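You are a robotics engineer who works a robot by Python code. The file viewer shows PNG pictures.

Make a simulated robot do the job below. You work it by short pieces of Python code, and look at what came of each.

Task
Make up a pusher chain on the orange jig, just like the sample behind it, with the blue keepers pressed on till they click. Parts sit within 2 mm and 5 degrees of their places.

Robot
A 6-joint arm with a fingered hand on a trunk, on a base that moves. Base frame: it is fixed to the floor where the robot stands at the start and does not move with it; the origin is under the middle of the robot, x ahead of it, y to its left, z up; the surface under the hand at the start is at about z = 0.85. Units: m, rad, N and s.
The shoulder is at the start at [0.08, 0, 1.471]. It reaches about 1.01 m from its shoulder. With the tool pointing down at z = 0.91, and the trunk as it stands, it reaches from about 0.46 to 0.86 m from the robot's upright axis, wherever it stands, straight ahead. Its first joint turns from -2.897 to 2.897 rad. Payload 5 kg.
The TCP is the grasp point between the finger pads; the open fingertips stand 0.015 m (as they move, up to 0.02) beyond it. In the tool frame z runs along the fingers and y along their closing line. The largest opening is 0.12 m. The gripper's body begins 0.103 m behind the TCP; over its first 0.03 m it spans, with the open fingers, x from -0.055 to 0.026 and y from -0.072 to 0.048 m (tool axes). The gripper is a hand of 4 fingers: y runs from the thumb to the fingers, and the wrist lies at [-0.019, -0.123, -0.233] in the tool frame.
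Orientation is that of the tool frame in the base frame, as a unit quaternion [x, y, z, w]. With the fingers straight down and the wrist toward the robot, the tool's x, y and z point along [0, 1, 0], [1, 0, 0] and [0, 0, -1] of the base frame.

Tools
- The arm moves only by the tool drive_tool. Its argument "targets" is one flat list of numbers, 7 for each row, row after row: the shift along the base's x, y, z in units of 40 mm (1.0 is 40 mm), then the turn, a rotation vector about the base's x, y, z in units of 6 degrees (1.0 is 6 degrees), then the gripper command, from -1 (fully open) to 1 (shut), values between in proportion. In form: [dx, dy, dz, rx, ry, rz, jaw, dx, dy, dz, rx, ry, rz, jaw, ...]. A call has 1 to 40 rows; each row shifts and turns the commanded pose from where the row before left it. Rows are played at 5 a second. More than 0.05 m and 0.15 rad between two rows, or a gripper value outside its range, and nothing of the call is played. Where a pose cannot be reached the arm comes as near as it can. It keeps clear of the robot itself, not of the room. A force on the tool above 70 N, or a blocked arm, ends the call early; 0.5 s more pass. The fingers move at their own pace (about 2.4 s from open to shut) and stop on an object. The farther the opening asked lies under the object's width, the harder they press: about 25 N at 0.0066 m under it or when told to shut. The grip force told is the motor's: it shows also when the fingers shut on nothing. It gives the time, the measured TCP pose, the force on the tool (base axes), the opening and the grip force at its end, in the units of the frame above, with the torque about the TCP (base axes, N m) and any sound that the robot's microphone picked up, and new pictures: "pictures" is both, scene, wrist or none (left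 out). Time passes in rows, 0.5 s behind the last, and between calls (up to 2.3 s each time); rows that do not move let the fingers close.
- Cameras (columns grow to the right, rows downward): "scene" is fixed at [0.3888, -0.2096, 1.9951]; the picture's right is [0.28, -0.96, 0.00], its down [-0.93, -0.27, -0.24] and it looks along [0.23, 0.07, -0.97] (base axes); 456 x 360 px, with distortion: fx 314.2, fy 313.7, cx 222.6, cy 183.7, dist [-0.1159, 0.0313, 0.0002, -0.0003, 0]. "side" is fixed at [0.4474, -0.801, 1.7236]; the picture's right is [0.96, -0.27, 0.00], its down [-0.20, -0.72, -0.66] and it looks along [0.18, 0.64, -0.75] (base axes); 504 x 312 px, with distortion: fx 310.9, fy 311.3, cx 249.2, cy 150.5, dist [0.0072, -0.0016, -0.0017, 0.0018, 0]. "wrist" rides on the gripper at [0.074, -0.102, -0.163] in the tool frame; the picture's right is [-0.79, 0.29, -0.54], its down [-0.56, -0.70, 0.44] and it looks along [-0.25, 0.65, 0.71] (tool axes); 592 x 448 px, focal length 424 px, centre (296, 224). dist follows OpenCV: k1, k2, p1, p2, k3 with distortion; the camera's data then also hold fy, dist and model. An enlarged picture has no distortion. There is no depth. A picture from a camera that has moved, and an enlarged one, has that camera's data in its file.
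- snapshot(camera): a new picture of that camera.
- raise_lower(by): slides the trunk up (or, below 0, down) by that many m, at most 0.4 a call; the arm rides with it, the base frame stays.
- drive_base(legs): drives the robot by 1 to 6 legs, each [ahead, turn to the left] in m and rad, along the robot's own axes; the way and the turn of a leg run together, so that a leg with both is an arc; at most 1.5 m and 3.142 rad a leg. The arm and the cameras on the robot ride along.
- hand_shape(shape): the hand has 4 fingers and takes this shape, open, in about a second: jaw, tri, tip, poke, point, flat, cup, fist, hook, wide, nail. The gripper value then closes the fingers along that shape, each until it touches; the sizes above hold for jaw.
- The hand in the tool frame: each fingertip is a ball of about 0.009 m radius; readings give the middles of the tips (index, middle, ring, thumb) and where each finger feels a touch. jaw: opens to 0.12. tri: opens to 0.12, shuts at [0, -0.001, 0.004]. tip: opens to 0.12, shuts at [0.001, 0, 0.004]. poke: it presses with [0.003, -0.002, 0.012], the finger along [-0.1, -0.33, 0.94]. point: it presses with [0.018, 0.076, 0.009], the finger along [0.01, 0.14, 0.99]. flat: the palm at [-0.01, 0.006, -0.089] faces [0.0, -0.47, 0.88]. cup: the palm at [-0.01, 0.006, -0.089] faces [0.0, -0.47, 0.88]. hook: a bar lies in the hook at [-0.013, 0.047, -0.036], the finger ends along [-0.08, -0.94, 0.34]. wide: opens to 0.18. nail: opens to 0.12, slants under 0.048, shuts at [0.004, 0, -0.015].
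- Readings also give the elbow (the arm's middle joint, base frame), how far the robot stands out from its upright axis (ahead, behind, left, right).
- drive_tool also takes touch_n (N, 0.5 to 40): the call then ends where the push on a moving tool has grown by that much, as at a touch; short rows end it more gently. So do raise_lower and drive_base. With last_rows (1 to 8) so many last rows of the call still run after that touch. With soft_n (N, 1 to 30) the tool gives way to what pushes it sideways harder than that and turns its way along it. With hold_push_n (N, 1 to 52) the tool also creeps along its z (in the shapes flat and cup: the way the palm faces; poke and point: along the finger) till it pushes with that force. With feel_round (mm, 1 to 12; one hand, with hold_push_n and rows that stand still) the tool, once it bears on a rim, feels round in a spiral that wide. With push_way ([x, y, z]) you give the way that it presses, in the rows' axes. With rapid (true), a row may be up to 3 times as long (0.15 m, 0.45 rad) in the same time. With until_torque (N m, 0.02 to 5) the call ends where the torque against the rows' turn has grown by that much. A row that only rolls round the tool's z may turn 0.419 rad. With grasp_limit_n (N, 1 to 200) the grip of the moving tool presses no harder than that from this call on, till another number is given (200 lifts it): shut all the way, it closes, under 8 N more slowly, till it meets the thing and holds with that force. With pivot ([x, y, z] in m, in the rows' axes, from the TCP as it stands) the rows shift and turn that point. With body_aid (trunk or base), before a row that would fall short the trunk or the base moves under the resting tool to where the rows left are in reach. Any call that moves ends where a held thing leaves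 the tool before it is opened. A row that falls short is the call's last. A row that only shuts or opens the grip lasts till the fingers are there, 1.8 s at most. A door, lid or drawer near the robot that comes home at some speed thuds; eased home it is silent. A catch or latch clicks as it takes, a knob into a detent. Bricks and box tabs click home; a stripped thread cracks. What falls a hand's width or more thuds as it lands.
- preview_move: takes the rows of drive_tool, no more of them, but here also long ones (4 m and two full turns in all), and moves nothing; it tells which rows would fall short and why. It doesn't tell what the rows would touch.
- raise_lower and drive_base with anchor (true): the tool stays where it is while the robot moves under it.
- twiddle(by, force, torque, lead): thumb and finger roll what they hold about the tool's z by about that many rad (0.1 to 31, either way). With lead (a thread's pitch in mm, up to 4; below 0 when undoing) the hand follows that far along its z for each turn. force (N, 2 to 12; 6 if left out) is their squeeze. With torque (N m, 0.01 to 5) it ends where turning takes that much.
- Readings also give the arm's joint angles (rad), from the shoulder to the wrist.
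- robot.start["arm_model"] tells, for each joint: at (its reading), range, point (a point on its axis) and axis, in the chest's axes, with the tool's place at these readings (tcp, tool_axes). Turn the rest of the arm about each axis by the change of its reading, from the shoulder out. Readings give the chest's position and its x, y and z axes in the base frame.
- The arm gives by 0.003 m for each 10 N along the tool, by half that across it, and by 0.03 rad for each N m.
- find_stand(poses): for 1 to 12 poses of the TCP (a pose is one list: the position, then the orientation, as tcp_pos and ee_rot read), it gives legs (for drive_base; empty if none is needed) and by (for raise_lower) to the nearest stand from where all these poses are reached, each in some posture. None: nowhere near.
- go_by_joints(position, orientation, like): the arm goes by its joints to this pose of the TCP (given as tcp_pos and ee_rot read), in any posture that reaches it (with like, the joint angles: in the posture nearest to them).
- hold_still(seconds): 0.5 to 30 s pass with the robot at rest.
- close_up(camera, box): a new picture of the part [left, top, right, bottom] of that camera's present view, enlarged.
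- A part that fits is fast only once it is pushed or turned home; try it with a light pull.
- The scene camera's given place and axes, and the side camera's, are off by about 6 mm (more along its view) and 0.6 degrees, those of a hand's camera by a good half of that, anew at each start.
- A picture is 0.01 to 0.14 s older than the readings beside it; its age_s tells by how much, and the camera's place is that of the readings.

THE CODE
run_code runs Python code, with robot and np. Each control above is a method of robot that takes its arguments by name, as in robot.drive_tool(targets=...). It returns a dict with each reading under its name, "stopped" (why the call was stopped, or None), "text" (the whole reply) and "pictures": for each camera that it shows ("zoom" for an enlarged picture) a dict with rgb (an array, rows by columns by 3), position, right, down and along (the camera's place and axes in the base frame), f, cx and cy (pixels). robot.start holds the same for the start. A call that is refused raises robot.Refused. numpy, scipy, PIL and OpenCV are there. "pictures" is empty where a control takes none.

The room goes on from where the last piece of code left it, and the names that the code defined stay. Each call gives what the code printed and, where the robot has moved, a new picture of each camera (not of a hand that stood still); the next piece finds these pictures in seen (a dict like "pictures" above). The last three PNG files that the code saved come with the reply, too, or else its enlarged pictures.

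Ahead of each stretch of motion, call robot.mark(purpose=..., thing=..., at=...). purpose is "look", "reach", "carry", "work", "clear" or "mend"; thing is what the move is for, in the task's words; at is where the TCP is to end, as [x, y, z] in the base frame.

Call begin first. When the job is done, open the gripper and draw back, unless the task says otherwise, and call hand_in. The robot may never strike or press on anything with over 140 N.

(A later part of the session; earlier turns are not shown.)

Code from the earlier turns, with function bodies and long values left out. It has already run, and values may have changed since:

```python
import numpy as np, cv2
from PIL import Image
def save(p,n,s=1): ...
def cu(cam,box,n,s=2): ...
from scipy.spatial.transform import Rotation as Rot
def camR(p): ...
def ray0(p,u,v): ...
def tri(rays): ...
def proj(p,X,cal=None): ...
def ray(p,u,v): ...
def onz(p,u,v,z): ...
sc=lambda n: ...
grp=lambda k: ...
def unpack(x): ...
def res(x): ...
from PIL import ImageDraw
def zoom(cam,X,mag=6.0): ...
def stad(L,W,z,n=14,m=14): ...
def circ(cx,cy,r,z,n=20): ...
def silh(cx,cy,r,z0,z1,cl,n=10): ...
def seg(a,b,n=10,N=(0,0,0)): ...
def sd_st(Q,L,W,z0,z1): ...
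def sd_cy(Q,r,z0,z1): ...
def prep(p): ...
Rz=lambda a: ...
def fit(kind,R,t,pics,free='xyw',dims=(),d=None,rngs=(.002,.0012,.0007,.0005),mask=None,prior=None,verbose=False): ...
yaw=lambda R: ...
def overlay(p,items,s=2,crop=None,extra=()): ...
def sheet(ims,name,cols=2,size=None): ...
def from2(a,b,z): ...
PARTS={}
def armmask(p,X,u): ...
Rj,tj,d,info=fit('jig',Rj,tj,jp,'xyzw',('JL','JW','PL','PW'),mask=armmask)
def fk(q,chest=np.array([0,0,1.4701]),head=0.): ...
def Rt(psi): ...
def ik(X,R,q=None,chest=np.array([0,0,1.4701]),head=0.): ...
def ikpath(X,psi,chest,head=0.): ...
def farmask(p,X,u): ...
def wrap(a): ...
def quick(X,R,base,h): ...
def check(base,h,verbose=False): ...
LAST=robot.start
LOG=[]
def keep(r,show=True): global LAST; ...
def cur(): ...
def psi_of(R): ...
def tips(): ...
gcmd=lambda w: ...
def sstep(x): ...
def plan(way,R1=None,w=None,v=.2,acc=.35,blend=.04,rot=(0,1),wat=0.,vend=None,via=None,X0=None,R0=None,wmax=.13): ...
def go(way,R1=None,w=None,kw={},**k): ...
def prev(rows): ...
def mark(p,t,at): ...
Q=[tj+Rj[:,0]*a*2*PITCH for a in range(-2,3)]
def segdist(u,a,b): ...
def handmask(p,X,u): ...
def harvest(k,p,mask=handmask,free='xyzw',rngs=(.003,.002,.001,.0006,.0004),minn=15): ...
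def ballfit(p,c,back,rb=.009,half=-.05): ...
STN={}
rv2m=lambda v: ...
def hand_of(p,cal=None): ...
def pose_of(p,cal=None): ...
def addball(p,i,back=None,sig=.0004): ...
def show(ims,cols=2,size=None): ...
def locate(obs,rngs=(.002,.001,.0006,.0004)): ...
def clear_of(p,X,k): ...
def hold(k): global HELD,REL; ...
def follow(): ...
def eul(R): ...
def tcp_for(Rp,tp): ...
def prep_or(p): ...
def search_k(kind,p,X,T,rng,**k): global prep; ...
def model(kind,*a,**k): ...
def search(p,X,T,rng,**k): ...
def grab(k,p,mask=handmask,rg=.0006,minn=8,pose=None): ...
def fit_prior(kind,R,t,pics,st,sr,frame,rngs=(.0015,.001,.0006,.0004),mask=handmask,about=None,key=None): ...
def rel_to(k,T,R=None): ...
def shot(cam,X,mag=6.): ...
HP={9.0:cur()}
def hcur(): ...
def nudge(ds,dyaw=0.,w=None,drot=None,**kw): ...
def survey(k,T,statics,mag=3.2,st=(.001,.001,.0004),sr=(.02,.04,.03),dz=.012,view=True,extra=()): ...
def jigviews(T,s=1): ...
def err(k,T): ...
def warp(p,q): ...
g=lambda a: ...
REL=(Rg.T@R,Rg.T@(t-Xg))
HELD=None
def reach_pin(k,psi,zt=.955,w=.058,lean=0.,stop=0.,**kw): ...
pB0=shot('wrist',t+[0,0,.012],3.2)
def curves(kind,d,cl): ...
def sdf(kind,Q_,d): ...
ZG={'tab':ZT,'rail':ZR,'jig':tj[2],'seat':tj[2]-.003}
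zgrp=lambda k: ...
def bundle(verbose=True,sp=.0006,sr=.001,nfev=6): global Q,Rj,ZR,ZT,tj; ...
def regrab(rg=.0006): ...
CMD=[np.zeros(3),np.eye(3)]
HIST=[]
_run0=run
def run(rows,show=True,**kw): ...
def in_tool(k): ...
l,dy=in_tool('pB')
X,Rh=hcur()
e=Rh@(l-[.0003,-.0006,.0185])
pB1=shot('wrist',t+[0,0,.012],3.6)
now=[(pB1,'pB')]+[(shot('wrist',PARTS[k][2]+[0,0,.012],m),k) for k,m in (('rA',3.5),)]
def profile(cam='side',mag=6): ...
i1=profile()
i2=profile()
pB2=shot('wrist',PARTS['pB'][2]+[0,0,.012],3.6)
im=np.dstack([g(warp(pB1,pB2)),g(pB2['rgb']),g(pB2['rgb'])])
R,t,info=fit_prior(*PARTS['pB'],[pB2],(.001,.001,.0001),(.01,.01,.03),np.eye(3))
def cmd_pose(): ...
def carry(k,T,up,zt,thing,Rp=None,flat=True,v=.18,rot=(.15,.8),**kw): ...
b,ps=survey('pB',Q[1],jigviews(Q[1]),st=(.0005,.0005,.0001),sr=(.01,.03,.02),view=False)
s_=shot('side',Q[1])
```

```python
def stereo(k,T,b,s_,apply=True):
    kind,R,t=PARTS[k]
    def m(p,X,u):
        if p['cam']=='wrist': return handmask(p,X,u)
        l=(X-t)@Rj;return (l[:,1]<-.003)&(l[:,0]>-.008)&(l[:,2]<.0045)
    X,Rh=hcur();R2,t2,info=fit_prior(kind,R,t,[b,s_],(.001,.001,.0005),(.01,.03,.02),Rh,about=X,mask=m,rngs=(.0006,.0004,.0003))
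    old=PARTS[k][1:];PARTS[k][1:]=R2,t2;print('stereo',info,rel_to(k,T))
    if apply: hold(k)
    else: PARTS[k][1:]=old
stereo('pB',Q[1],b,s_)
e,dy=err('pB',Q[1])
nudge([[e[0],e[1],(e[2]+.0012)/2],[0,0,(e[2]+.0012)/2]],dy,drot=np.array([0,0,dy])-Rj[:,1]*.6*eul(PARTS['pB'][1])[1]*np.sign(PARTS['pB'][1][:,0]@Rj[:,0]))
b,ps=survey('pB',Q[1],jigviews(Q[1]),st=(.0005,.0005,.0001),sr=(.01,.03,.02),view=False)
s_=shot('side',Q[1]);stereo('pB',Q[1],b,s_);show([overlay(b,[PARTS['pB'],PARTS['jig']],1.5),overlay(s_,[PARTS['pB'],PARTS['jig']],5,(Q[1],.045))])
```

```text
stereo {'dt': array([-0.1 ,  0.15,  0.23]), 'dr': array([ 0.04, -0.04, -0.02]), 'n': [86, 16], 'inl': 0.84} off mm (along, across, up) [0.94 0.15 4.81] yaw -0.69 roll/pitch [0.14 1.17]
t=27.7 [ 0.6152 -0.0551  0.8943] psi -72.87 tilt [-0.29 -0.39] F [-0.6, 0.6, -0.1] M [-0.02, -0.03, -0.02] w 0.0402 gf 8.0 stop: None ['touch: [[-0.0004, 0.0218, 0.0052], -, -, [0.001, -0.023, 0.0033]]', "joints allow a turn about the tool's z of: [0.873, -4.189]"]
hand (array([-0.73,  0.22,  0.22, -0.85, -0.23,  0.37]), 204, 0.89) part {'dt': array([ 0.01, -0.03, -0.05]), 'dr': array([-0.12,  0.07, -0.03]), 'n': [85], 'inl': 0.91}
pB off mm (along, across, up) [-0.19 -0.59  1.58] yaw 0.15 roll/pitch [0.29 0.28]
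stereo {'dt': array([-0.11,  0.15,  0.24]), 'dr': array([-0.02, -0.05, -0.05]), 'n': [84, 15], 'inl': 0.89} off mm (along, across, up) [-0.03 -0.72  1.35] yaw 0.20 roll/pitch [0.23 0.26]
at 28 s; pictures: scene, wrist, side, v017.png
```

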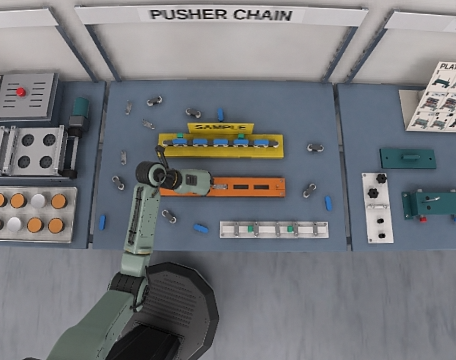

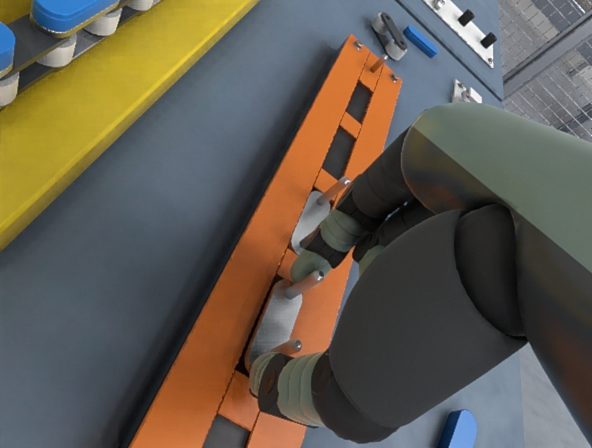

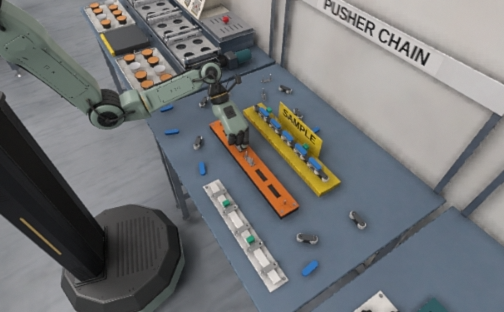

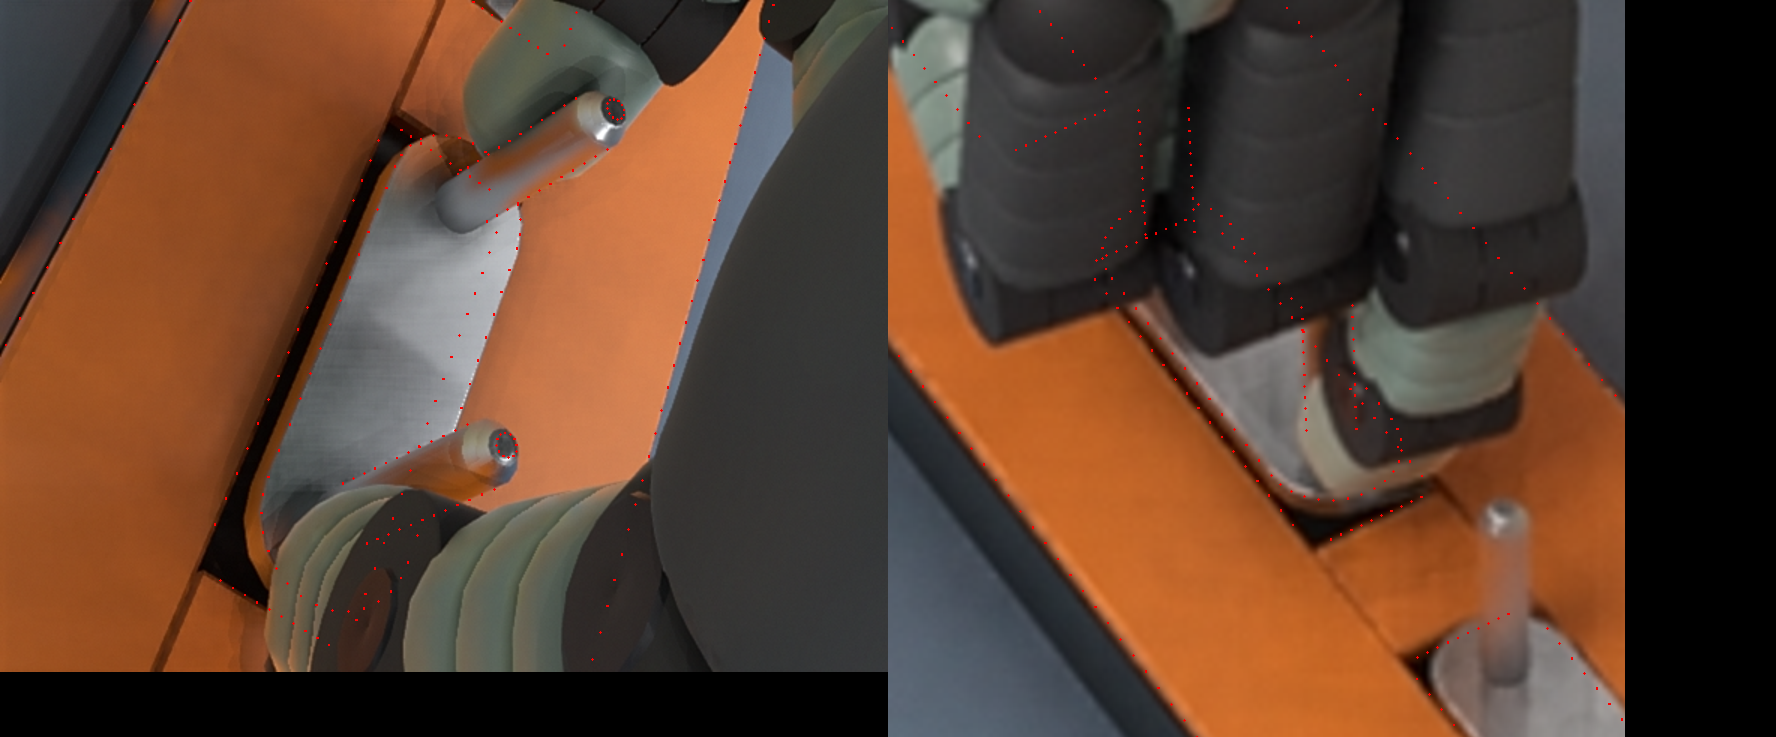

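```python
e=Rj@[0.00005,.0005,0]
nudge([e+[0,0,-.0004],[0,0,-.001],[0,0,-.0012]])
b,ps=survey('pB',Q[1],jigviews(Q[1]),st=(.0005,.0005,.0002),sr=(.01,.03,.02),view=False)
s_=shot('side',Q[1]);stereo('pB',Q[1],b,s_);show([overlay(b,[PARTS['pB'],PARTS['jig']],1.5),overlay(s_,[PARTS['pB'],PARTS['jig']],5,(Q[1],.045))])
```

```text
t=28.5 [ 0.6151 -0.0538  0.8922] psi -72.87 tilt [-0.29 -0.39] F [0.2, -0.7, 0.4] M [0.03, 0.04, -0.02] w 0.0402 gf 7.6 stop: None ['touch: [[0.0, 0.0203, 0.0051], -, -, [0.0014, -0.0225, 0.0024]]', "joints allow a turn about the tool's z of: [0.873, -4.189]"]
hand (array([ 0.34, -0.25,  0.18, -0.29, -0.22,  1.15]), 201, 0.87) part {'dt': array([ 0.04,  0.08, -0.22]), 'dr': array([0.42, 0.03, 0.16]), 'n': [89], 'inl': 0.9}
pB off mm (along, across, up) [-1.03  0.12 -0.53] yaw 0.07 roll/pitch [0.28 0.66]
stereo {'dt': array([ 0.05, -0.08, -0.11]), 'dr': array([ 0.04, -0.07, -0.04]), 'n': [85, 15], 'inl': 0.96} off mm (along, across, up) [-1.12  0.14 -0.42] yaw 0.11 roll/pitch [0.21 0.7 ]
at 29 s; pictures: scene, wrist, side, v018.png
```

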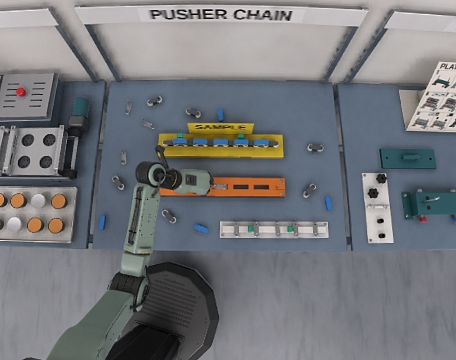

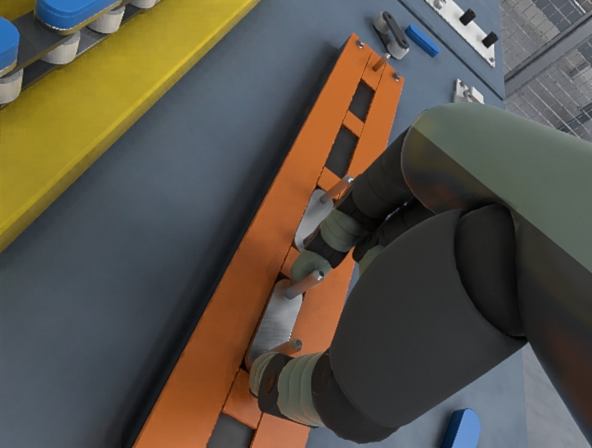

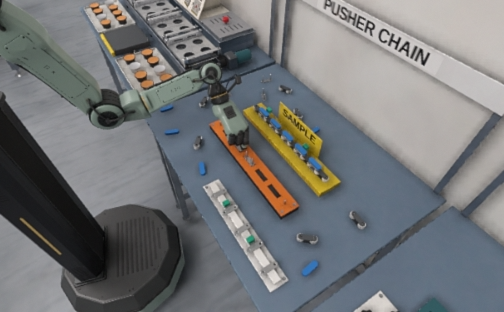

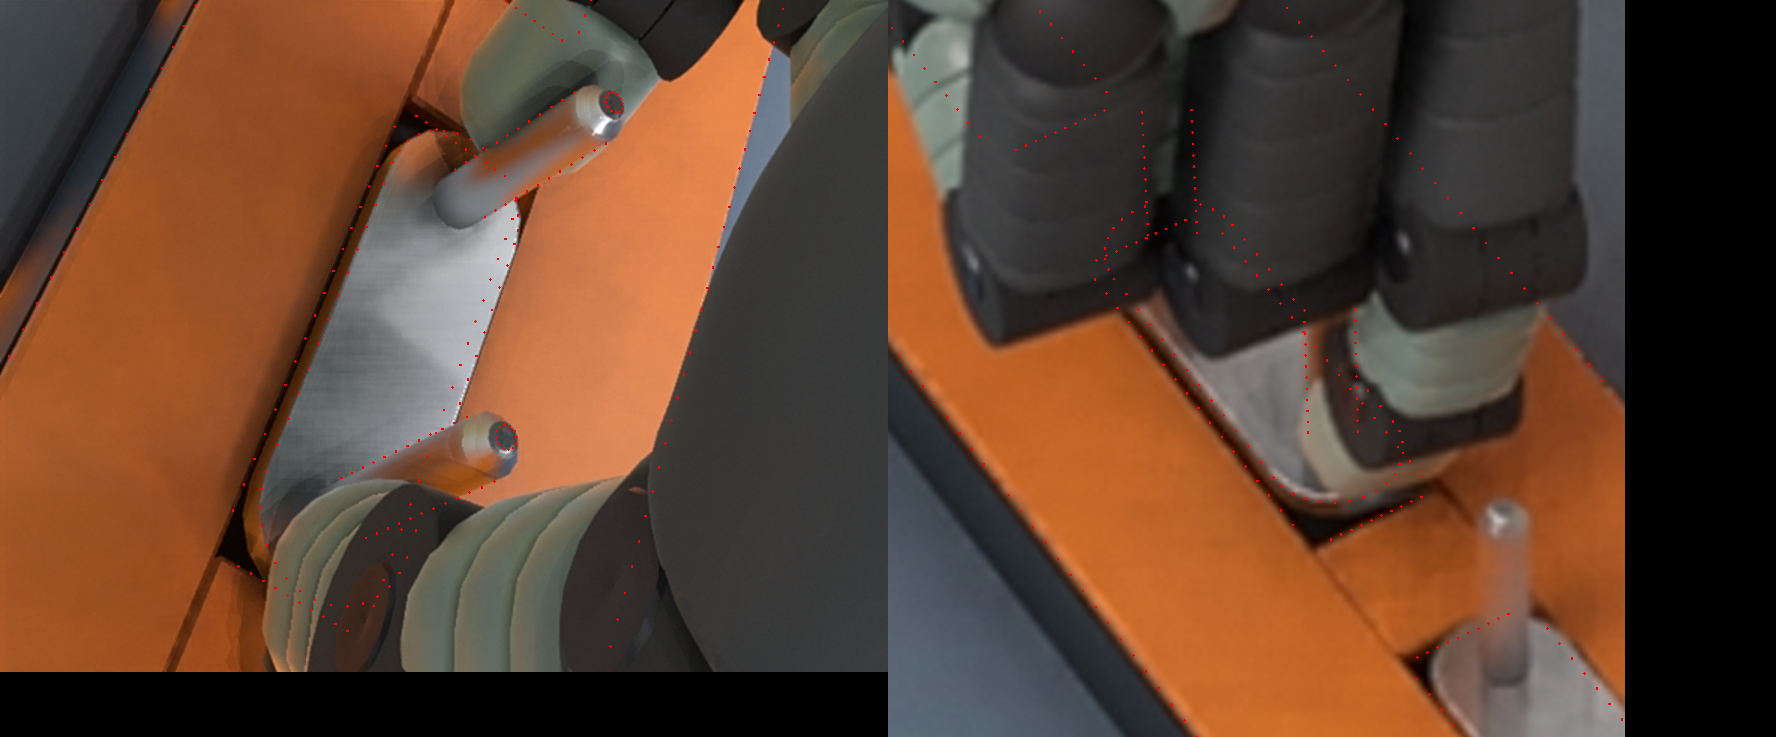

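```python
r=robot.snapshot(camera='wrist');print(r['text'],{k:v for k,v in r.items() if k not in('pictures','text')})
b_=shot('wrist',PARTS['pB'][2]+[0,0,.012],3.2)
print(b['position'],b_['position'],np.abs(warp(b,b_).astype(float)-b_['rgb'])[50:-50,50:-50].mean())
for ck,c,Rc,stp in HIST:
    X,R=HP[ck];s=STN[ck];l=[l for l in LOG if l['clock']==ck][-1]
    print(ck,np.round((X+s[:3]-c-HP[20.9][0])@Rj*1e3,2),np.round(Rot.from_matrix(rv2m(s[3:])@R@(Rc@HP[20.9][1]).T).as_rotvec()@Rj*1e3,1),l['joint angles'],l['chest position'],l['robot x, y, heading'])
```

```text
taken {'stopped': None, 'taken': ''}
[0.6533 0.0684 1.0549] [0.6533 0.0684 1.0549] 12.168845201383048
20.9 [0.37 0.17 0.27] [-1.   0.7  0.5] [-0.452, -0.187, 0.0, 1.998, -0.318, -1.241, 0.529] [-0.0003, -0.0007, 1.4701] [0.0043, 0.0006, 0.004]
21.7 [0.63 0.44 0.79] [-0.9  1.4  4. ] [-0.45, -0.187, 0.0, 1.984, -0.319, -1.229, 0.534] [-0.0004, -0.0007, 1.4701] [0.0043, 0.0006, 0.004]
23.4 [0.63 0.44 0.79] [-0.9  1.4  4. ] [-0.45, -0.187, 0.0, 1.984, -0.319, -1.227, 0.534] [-0.0003, -0.0007, 1.4701] [0.0043, 0.0006, 0.004]
27.1 [1.46 0.38 0.61] [-1.3  5.4  0.1] [-0.113, 0.271, 0.0, 1.538, -0.63, -1.66, 1.297] [-0.0004, -0.0008, 1.4701] [0.0043, 0.0006, 0.004]
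27.7 [ 1.01 -0.25  0.97] [-0.1  4.2  2.2] [-0.122, 0.262, 0.0, 1.536, -0.642, -1.642, 1.297] [-0.0004, -0.0006, 1.4701] [0.0043, 0.0006, 0.004]
28.5 [0.02 0.04 1.47] [0.2 3.8 2.7] [-0.124, 0.262, 0.0, 1.531, -0.642, -1.639, 1.302] [-0.0003, -0.0006, 1.4701] [0.0043, 0.0006, 0.004]
at 29 s; pictures: 309_zoom.png
```

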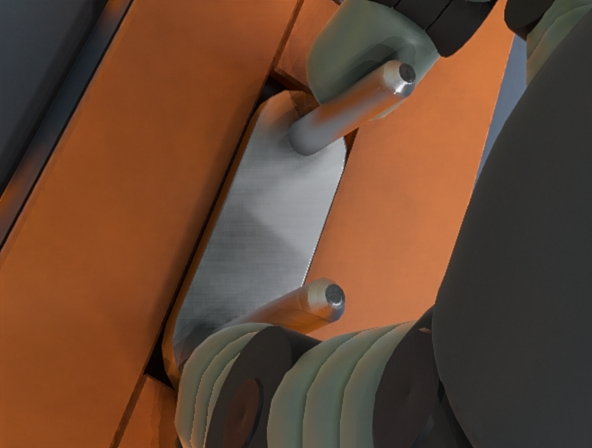

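```python
s0=STN[28.5].copy();b_old=b
b,ps=survey('pB',Q[1],jigviews(Q[1]),st=(.0005,.0005,.0002),sr=(.01,.03,.02),view=False);print((STN[28.5]-s0)*1e3)
im=np.dstack([g(warp(b_old,b)),g(b['rgb']),g(b['rgb'])]);show([Image.fromarray(im).resize((1184,896),Image.BICUBIC)],1)
```

```text
hand (array([ 0.35, -0.24,  0.19, -0.31, -0.18,  1.07]), 197, 0.88) part {'dt': array([ 0.07, -0.09, -0.15]), 'dr': array([ 0.03, -0.03,  0.06]), 'n': [87], 'inl': 0.92}
pB off mm (along, across, up) [-1.23  0.21 -0.26] yaw 0.04 roll/pitch [0.18 0.73]
[ 0.0049  0.0096  0.0104 -0.0154  0.0363 -0.0768]
at 29 s; pictures: v019.png
```

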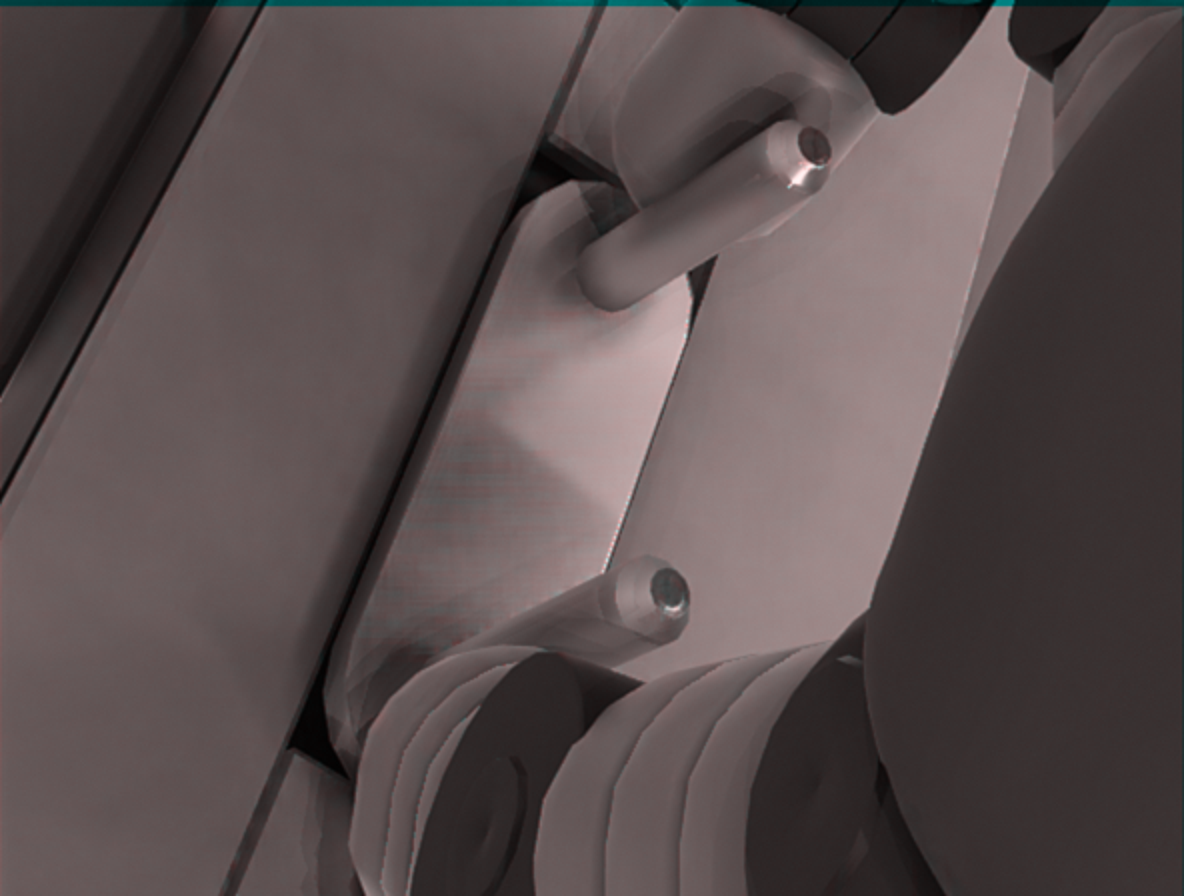

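```python
e=Rj@[0.001,-.0001,0]
nudge([e,[0,0,0],[0,0,-.001],[0,0,-.001]],touch_n=4)
b,ps=survey('pB',Q[1],jigviews(Q[1]),st=(.0005,.0005,.0003),sr=(.02,.03,.02),view=False)
s_=shot('side',Q[1]);stereo('pB',Q[1],b,s_);show([overlay(b,[PARTS['pB'],PARTS['jig']],1.5),overlay(s_,[PARTS['pB'],PARTS['jig']],5,(Q[1],.045))])
```

```text
t=29.7 [ 0.6146 -0.0546  0.8897] psi -72.87 tilt [-0.29 -0.39] F [0.6, -0.4, 0.7] M [-0.01, 0.0, -0.01] w 0.0402 gf 8.2 stop: None ['touch: [[-0.0004, 0.0208, 0.0051], -, -, [0.0012, -0.0236, 0.0032]]', "joints allow a turn about the tool's z of: [0.873, -4.189]"]
hand (array([-0.13, -0.01,  0.24, -0.15, -0.16,  0.33]), 197, 0.86) part {'dt': array([ 0.15, -0.24, -0.23]), 'dr': array([-0.31,  0.05,  0.1 ]), 'n': [93], 'inl': 0.87}
pB off mm (along, across, up) [ 0.16  0.46 -2.6 ] yaw -0.05 roll/pitch [0.28 0.41]
stereo {'dt': array([-0.16,  0.23,  0.38]), 'dr': array([-0.06, -0.03, -0.06]), 'n': [90, 15], 'inl': 0.86} off mm (along, across, up) [ 0.42  0.29 -2.99] yaw 0.01 roll/pitch [0.25 0.35]
at 30 s; pictures: scene, wrist, side, v020.png
```

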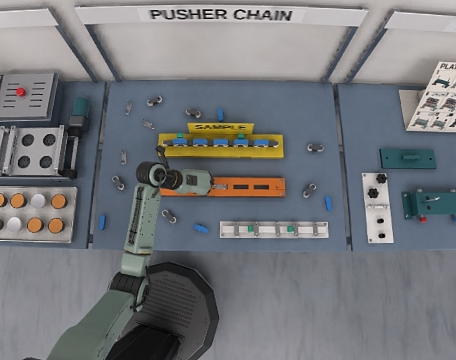

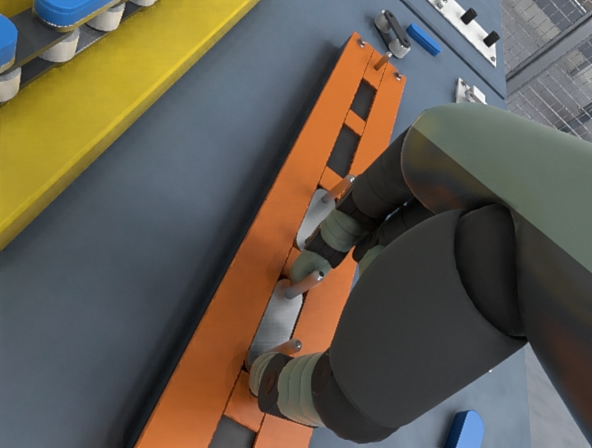

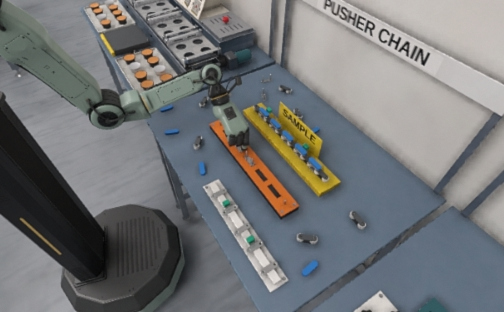

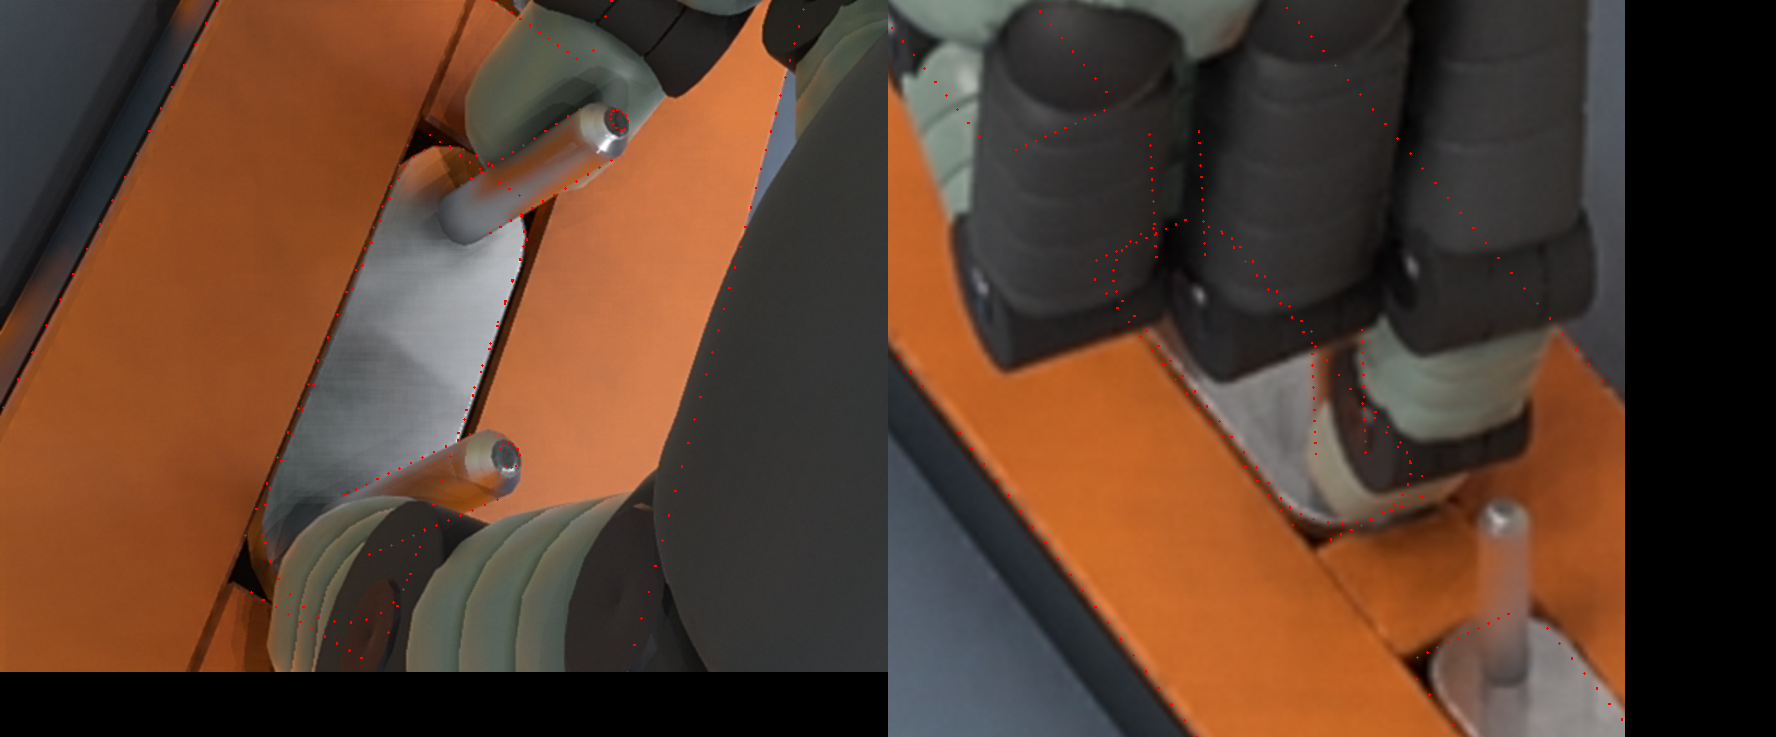

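```python
def let_go(thing,w,up=.05):
    global HELD
    mark('clear',thing,cur()[0]+[0,0,up]);nudge([[0,0,0]],w=w);HELD=None
def seat_pin(k,i):
    s='s'+k[1];R,t=PARTS[k][1:];R=R if R[:,0]@Rj[:,0]>0 else R@Rz(np.pi)
    PARTS[s]=['pin',Rz(np.radians(yaw(R))),np.r_[t[:2],ZG['seat']]];PARTS[k][2]=np.array([0,0,-1.]);SEAT[i]=s
SEAT={2:'sA'}
def check_seat(i):
    s=SEAT[i];ps=[shot('scene',Q[i]),shot('side',Q[i])]
    R,t,info=fit_prior(*PARTS[s],ps,(.001,.001,.002),(.1,.05,.03),Rj,rngs=(.001,.0006,.0004),mask=None);o=PARTS[s][1:];PARTS[s][1:]=R,t;print(s,info['inl'],rel_to(s,Q[i]))
    PARTS[s][1:]=o;R,t,d,info=fit(*PARTS[s],ps,'xyw',rngs=(.001,.0006,.0004));PARTS[s][1:]=R,t;print('  flat:',rel_to(s,Q[i]))
    return [overlay(p,[PARTS[s]],5,(Q[i],.04)) for p in ps]
def reach(k,Rg,G,w,thing,zt=.95,way=None,wat=.2,rot=(.12,.85),**kw):
    X0,R0_=cmd_pose();mark('reach',thing,G)
    rows=plan([np.r_[X0[:2],zt]]+(way or [])+[np.r_[G[:2],zt],G],Rg,w,rot=rot,vend=(.015,.06),wat=wat,X0=X0,R0=R0_,**kw);prev(rows)
    return run(rows)
def look_part(k,others=(),mag=3.4,dz=.012,view=True):
    p=shot('wrist',PARTS[k][2]+[0,0,dz],mag)
    now=[(p,k)]+[(shot('wrist',PARTS[j][2]+[0,0,.012],m) if isinstance(j,str) else None,j) for j,m in others]
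    r=locate(now,(.003,.002,.001,.0006,.0004));print('hand',r,'in tool',in_tool(k))
    if view: show([overlay(p,[PARTS[j]],1.4) for p,j in now[:2]])
    return now
let_go('pin link',.051);seat_pin('pB',1)
kind,R,t=PARTS['pC'];Rg=Rt(yaw(R))
reach('pC',Rg,t-Rg@[.0003,-.0009,.024],.058,'pin link')
now=look_part('pC',[('pD',5),('pE',4)])
show(check_seat(1))
```

```text
t=31.2 [ 0.6146 -0.0546  0.8897] psi -72.87 tilt [-0.29 -0.39] F [0.0, 0.0, -0.7] M [-0.02, 0.0, 0.0] w 0.0513 gf 0.1 stop: None ['mean force: [-0.19, 0.04, -0.16]', "joints allow a turn about the tool's z of: [0.873, -4.189]"]
20 rows; every row is in reach
fingertips at the last pose, as now bent (base frame): [[0.675, 0.282, 0.869], [0.645, 0.256, 0.933], [0.652, 0.235, 0.943], [0.611, 0.253, 0.871]]
t=35.6 [0.6452 0.2666 0.8726] psi 25.07 tilt [0.12 0.19] F [0.5, 0.0, 0.1] M [0.0, -0.02, -0.01] w 0.056 gf 0.0 stop: None ["joints allow a turn about the tool's z of: [1.745, -1.571]"]
hand (array([-0.87,  0.45, -0.04, -0.65, -1.17,  0.69]), 154, 0.8) in tool (array([ 0.0013, -0.    ,  0.0224]), np.float64(-0.04599049035094538))
sB 0.91 off mm (along, across, up) [ 0.    0.23 -3.14] yaw -0.00 roll/pitch [-0.03  0.29]
  flat: off mm (along, across, up) [ 0.08  0.22 -3.07] yaw -0.05 roll/pitch [0. 0.]
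at 36 s; pictures: scene, wrist, side, v021.png, v022.png
```

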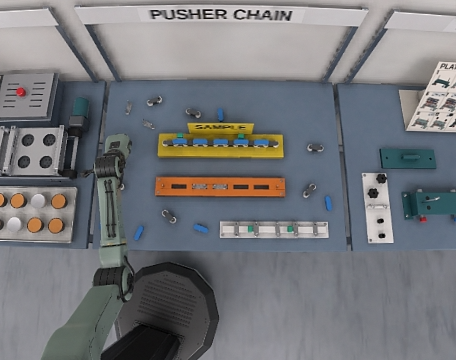

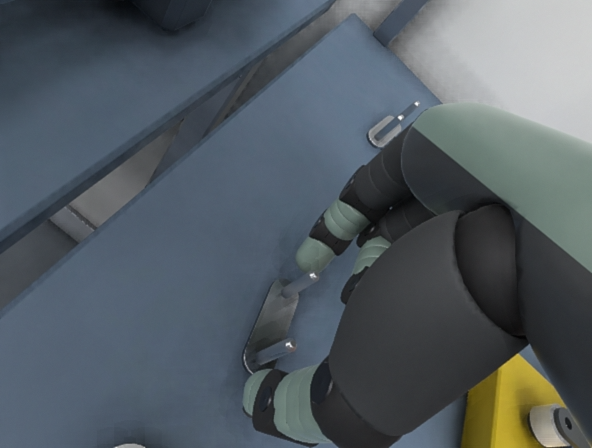

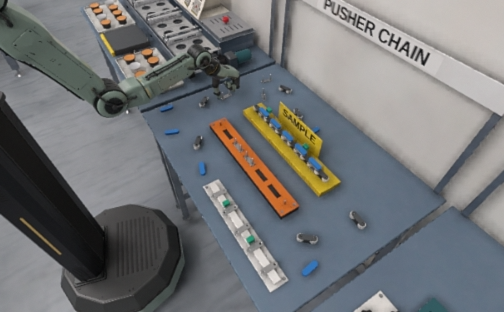

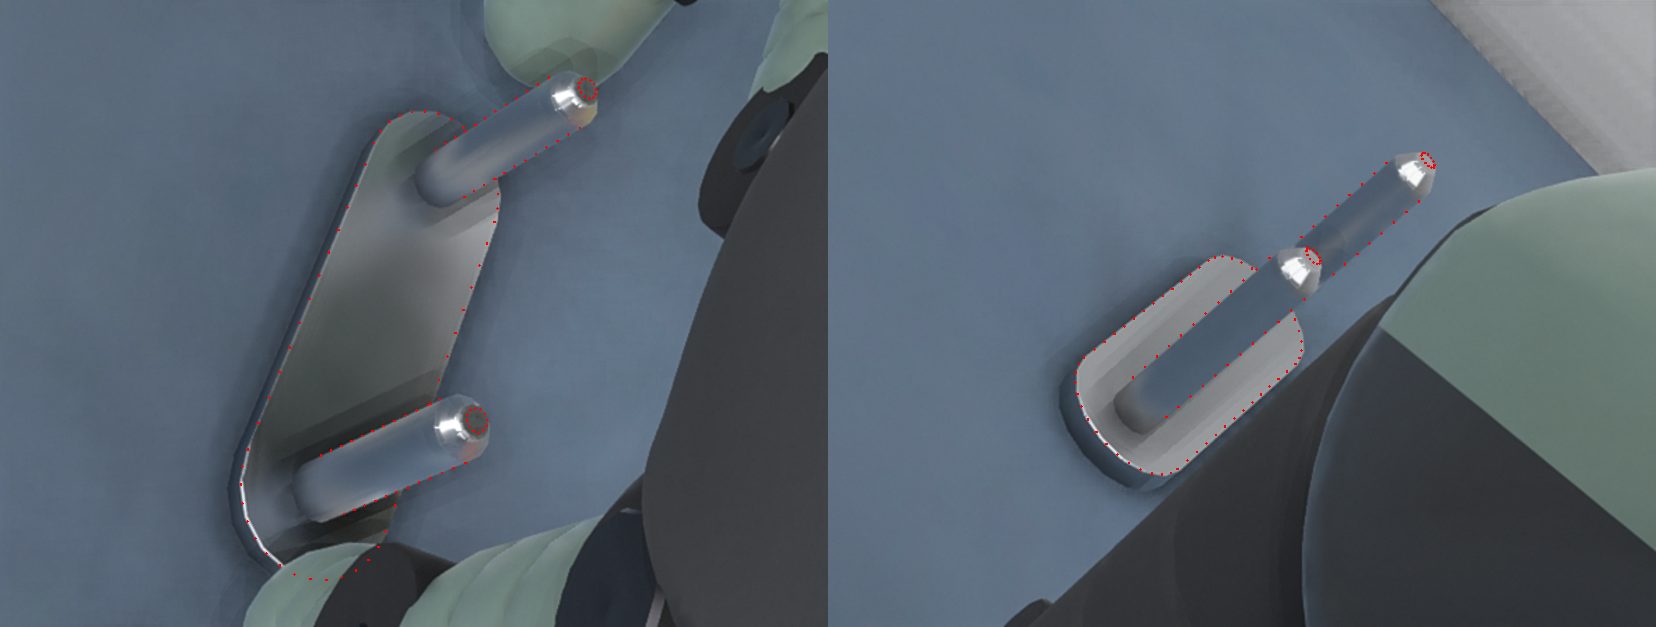

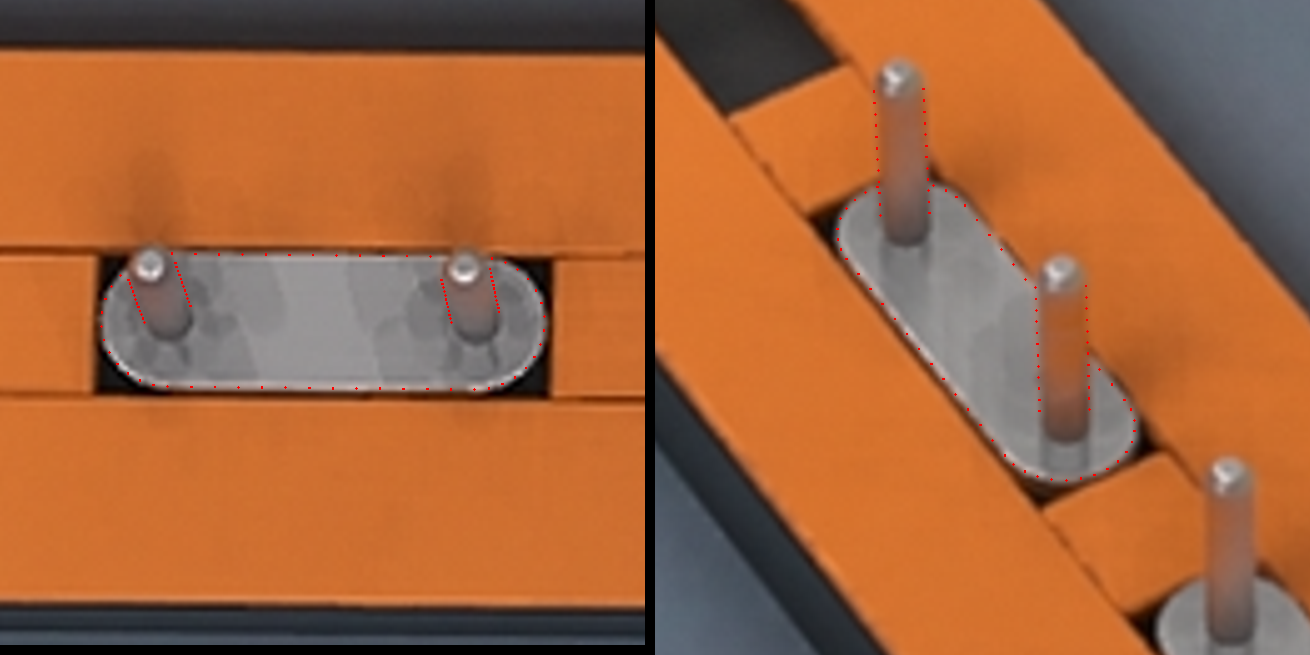

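```python
def same_station(ck0):
    hcur();ck=LAST['clock'];STN[ck]=STN[ck0]+np.r_[HP[ck0][0]-HP[ck][0],Rot.from_matrix(HP[ck0][1]@HP[ck][1].T).as_rotvec()]
def grip_pin(k,others,zg=.020):
    l,dy=in_tool(k);X,Rh=hcur()
    want=np.array([.0003,-.0009,.004])+Rh.T@[0,0,-(zg-.004)];e=Rh@(l-want)
    nudge([e*[1,1,.5],e*[0,0,.5]],dy)
    look_part(k,others,view=False);ck=LAST['clock']
    run([[0,0,0,0,0,0,1]],grasp_limit_n=7.9);same_station(ck)
    p=shot('wrist',PARTS[k][2]+[0,0,.012],3.4)
    R,t,info=fit_prior(*PARTS[k],[p],(.001,.001,.0001),(.01,.01,.03),np.eye(3));PARTS[k][1:]=R,t;hold(k);print(info,REL[1])
def measure_pin(k,i,view=True,zs=.0001):
    b,ps=survey(k,Q[i],jigviews(Q[i]),st=(.0005,.0005,zs),sr=(.015,.03,.02),view=False)
    s_=shot('side',Q[i]);stereo(k,Q[i],b,s_)
    if view: show([overlay(b,[PARTS[k],PARTS['jig']],1.5),overlay(s_,[PARTS[k],PARTS['jig']],5,(Q[i],.045))])
for p,k in now: grab(k,p,rg=.0005)
grip_pin('pC',[('pD',5)])
carry('pC',Q[0],.004,.945,'pin link')
measure_pin('pC',0)
```

```text
t=36.4 [0.6453 0.2683 0.8721] psi 25.07 tilt [0.16 0.04] F [-0.5, 0.3, -0.4] M [0.03, -0.04, -0.02] w 0.056 gf 0.0 stop: None ["joints allow a turn about the tool's z of: [1.745, -1.571]"]
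hand (array([-1.37,  0.16, -1.18, -0.6 ,  0.59, -0.21]), 151, 0.75) in tool (array([ 0.0004, -0.0011,  0.0214]), np.float64(0.03735146013394797))
t=38.1 [0.6453 0.2683 0.8719] psi 25.07 tilt [0.16 0.04] F [0.1, 0.9, 0.1] M [0.02, 0.02, 0.01] w 0.0402 gf 8.0 stop: None ['mean force: [0.07, 0.04, 0.23]', 'touch: [[0.001, 0.0209, 0.0054], -, -, [0.001, -0.0226, 0.0025]]', "joints allow a turn about the tool's z of: [1.745, -1.571]"]
{'dt': array([0.51, 0.15, 0.05]), 'dr': array([ 0.21, -1.08,  0.23]), 'n': [84], 'inl': 0.79} [ 0.0003 -0.0006  0.0214]
20 rows; every row is in reach
fingertips at the last pose, as now bent (base frame): [[0.602, -0.008, 0.894], [0.582, 0.019, 0.963], [0.56, 0.016, 0.971], [0.585, 0.049, 0.897]]
t=42.5 [0.5949 0.0189 0.899 ] psi -74.12 tilt [ 1.18 -0.18] F [0.1, 1.2, -0.3] M [0.01, 0.0, 0.02] w 0.0411 gf 7.8 stop: None ['touch: [[0.0006, 0.0215, 0.0055], -, -, [0.0005, -0.0233, 0.0026]]', "joints allow a turn about the tool's z of: [0.524, -3.316]"]
hand (array([-0.3 ,  0.07,  0.5 , -0.02,  0.11,  1.67]), 175, 0.96) part {'dt': array([ 0.39, -0.21,  0.03]), 'dr': array([ 0.4 , -0.56,  0.06]), 'n': [85], 'inl': 0.87}
pC off mm (along, across, up) [-0.39  0.85  4.17] yaw -0.19 roll/pitch [-0.45  0.45]
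stereo {'dt': array([-0.02,  0.02,  0.07]), 'dr': array([-0.03, -0.02, -0.02]), 'n': [83, 15], 'inl': 0.92} off mm (along, across, up) [-0.36  0.82  4.1 ] yaw -0.17 roll/pitch [-0.47  0.43]
at 43 s; pictures: scene, wrist, side, v023.png
```

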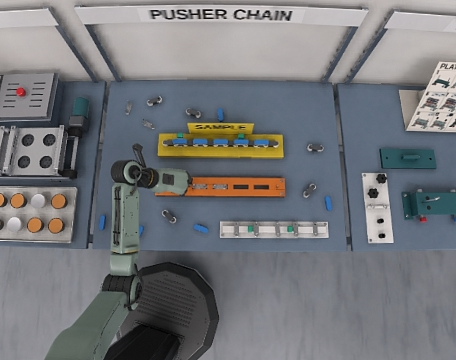

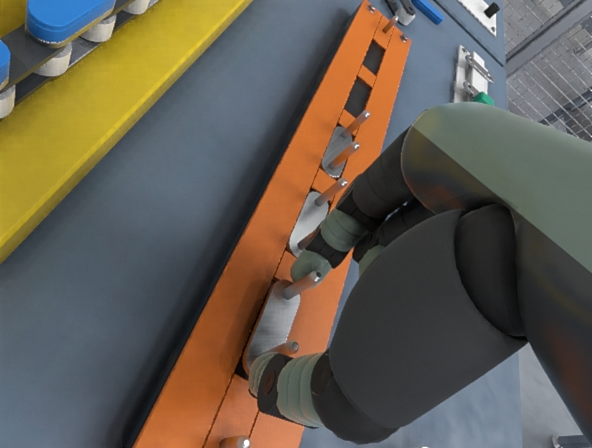

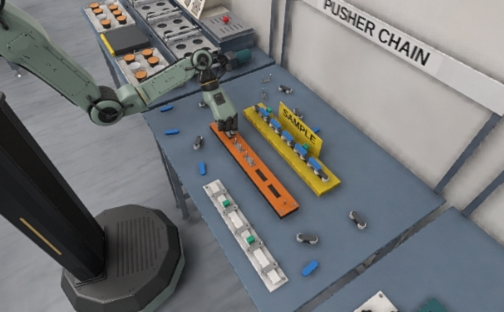

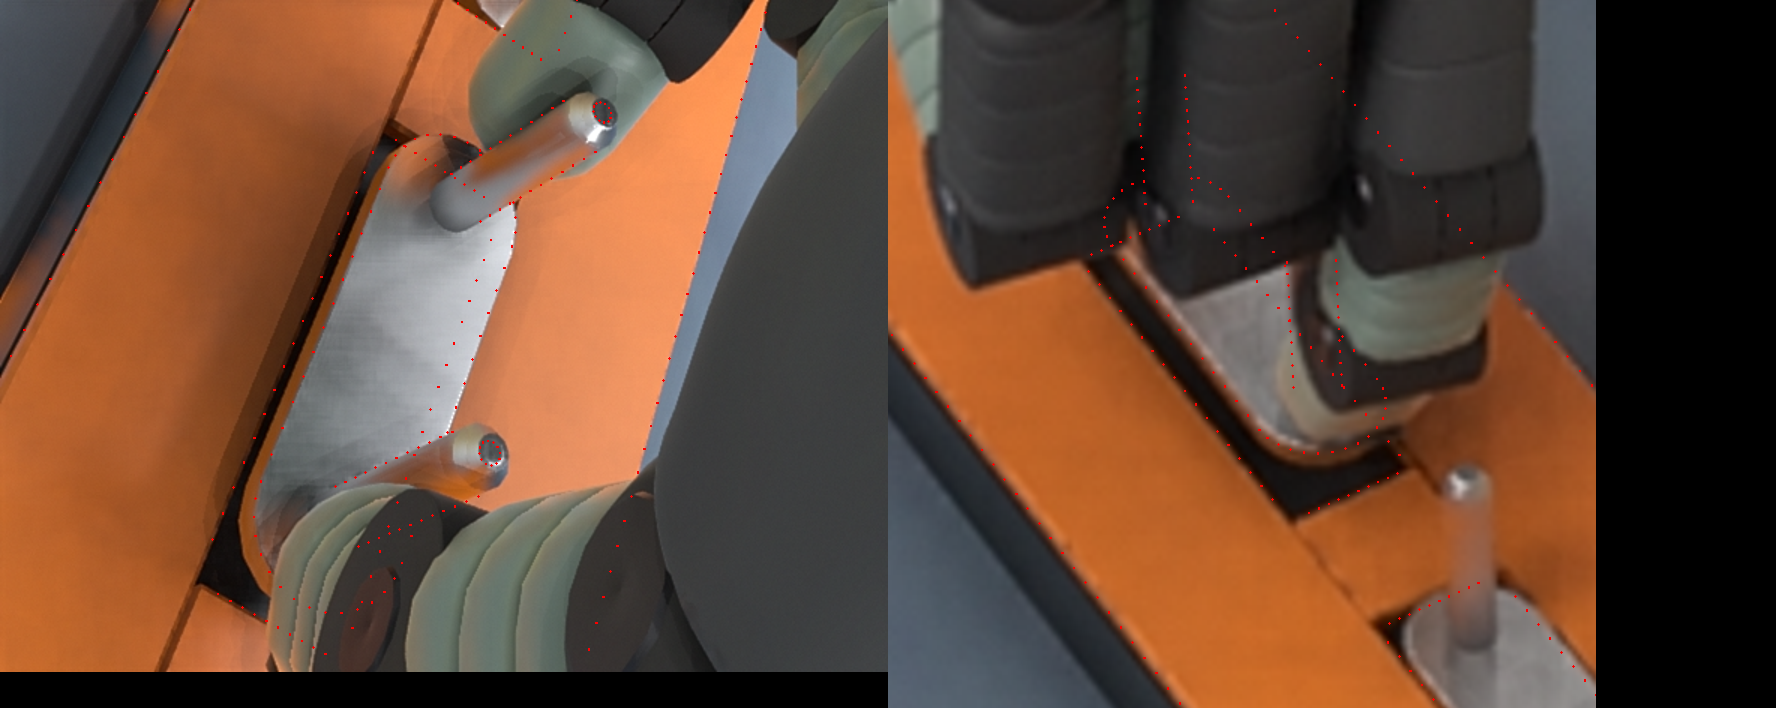

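```python
def insert_pin(k,i,nmax=4):
    for n in range(nmax):
        e,dy=err(k,Q[i]);l=-e@Rj*1e3;lat=np.r_[e[:2],0]
        if l[2]<-2.2: return True
        if l[2]<-.9: nudge([lat*.5+[0,0,(-2.8-l[2])/2e3],[0,0,(-2.8-l[2])/2e3]],touch_n=4)
        elif l[2]>2: nudge([lat+[0,0,(.7-l[2])/2e3],[0,0,(.7-l[2])/2e3]],dy if abs(dy)>.2 else 0)
        elif max(abs(l[0]),abs(l[1]))<.9 and l[2]>.1: nudge([lat*.8,[0,0,(-1.3-l[2])/2e3],[0,0,(-1.3-l[2])/2e3]],dy if abs(dy)>.4 else 0)
        elif l[2]>.1: nudge([lat*.9],dy if abs(dy)>.4 else 0)
        else: return False
        measure_pin(k,i,view=False,zs=.0001 if l[2]>2 else .00025)
    return (PARTS[k][2]-Q[i])[2]<-.0022
def view_pin(k,i):
    b=shot('wrist',PARTS[k][2]+[0,0,.012],3.2);s_=shot('side',Q[i]);show([overlay(b,[PARTS[k]],1.5),overlay(s_,[PARTS[k]],5,(Q[i],.045))])
print(insert_pin('pC',0));view_pin('pC',0)
```

```text
t=43.2 [0.5932 0.0192 0.8941] psi -74.01 tilt [ 1.18 -0.18] F [0.5, 0.0, -1.0] M [0.02, -0.01, 0.01] w 0.0411 gf 8.1 stop: None ['touch: [[0.0015, 0.0213, 0.005], -, -, [0.0015, -0.0227, 0.0023]]', "joints allow a turn about the tool's z of: [0.524, -3.491]"]
hand (array([-0.17, -0.32,  0.49,  0.04,  0.15,  1.24]), 172, 0.93) part {'dt': array([0.02, 0.07, 0.  ]), 'dr': array([ 0.11, -0.09,  0.09]), 'n': [84], 'inl': 0.86}
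pC off mm (along, across, up) [-0.65 -0.46  0.09] yaw -0.20 roll/pitch [-0.51  0.5 ]
stereo {'dt': array([ 0.15, -0.25, -0.41]), 'dr': array([-0.09,  0.08,  0.01]), 'n': [81, 15], 'inl': 0.89} off mm (along, across, up) [-0.86 -0.29  0.5 ] yaw -0.21 roll/pitch [-0.43  0.42]
t=44.0 [0.5937 0.0166 0.893 ] psi -74.01 tilt [ 1.18 -0.18] F [-0.4, 0.7, -0.9] M [0.01, 0.03, 0.0] w 0.0411 gf 8.0 stop: None ['touch: [[0.001, 0.021, 0.0047], -, -, [0.0003, -0.0227, 0.003]]', "joints allow a turn about the tool's z of: [0.524, -3.491]"]
hand (array([-0.42,  0.43,  0.31,  0.04,  0.19,  1.18]), 170, 0.93) part {'dt': array([-0.04,  0.01,  0.01]), 'dr': array([-0.13,  0.12,  0.02]), 'n': [85], 'inl': 0.86}
pC off mm (along, across, up) [ 0.1  -0.13 -1.08] yaw -0.24 roll/pitch [-0.37  0.26]
stereo {'dt': array([ 0.04, -0.07, -0.12]), 'dr': array([-0.03,  0.06,  0.01]), 'n': [79, 15], 'inl': 0.97} off mm (along, across, up) [ 0.04 -0.07 -0.96] yaw -0.25 roll/pitch [-0.31  0.23]
t=44.8 [0.5937 0.0189 0.8927] psi -74.01 tilt [ 1.18 -0.18] F [-0.3, -1.1, 0.9] M [0.05, 0.02, 0.0] w 0.0413 gf 7.5 stop: None ['touch: [[0.0007, 0.0204, 0.0038], -, -, [0.0012, -0.0228, 0.0028]]', "joints allow a turn about the tool's z of: [0.524, -3.491]"]
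hand (array([-0.05,  0.04,  0.13,  0.07,  0.13,  0.47]), 167, 0.94) part {'dt': array([-0.07,  0.41, -0.02]), 'dr': array([ 0.98, -1.89, -0.18]), 'n': [88], 'inl': 0.76}
pC off mm (along, across, up) [-0.14 -0.05 -1.9 ] yaw -0.03 roll/pitch [-2.15  1.24]
stereo {'dt': array([ 0.15, -0.2 , -0.41]), 'dr': array([ 0.04, -0.  ,  0.07]), 'n': [84, 15], 'inl': 0.89} off mm (along, across, up) [-0.34  0.1  -1.49] yaw -0.10 roll/pitch [-2.16  1.28]
t=45.4 [0.5931 0.0185 0.8925] psi -74.01 tilt [ 1.31 -0.28] F [0.1, -0.4, 2.3] M [0.1, -0.03, 0.0] w 0.0416 gf 7.7 stop: None ['touch: [[0.0011, 0.0212, 0.0037], -, -, [0.0014, -0.0236, 0.0031]]', "joints allow a turn about the tool's z of: [0.524, -3.491]"]
hand (array([-0.67, -0.48, -0.3 ,  0.79,  0.38,  1.28]), 168, 0.95) part {'dt': array([ 0.06,  0.32, -0.06]), 'dr': array([0.95, 1.7 , 0.42]), 'n': [86], 'inl': 0.84}
pC off mm (along, across, up) [-0.4  -0.23 -2.02] yaw -0.50 roll/pitch [-0.39  2.34]
stereo {'dt': array([-0.  , -0.02, -0.04]), 'dr': array([0.01, 0.1 , 0.01]), 'n': [78, 15], 'inl': 0.95} off mm (along, across, up) [-0.43 -0.19 -1.97] yaw -0.50 roll/pitch [-0.29  2.35]
False
at 45 s; pictures: scene, wrist, side, v024.png
```

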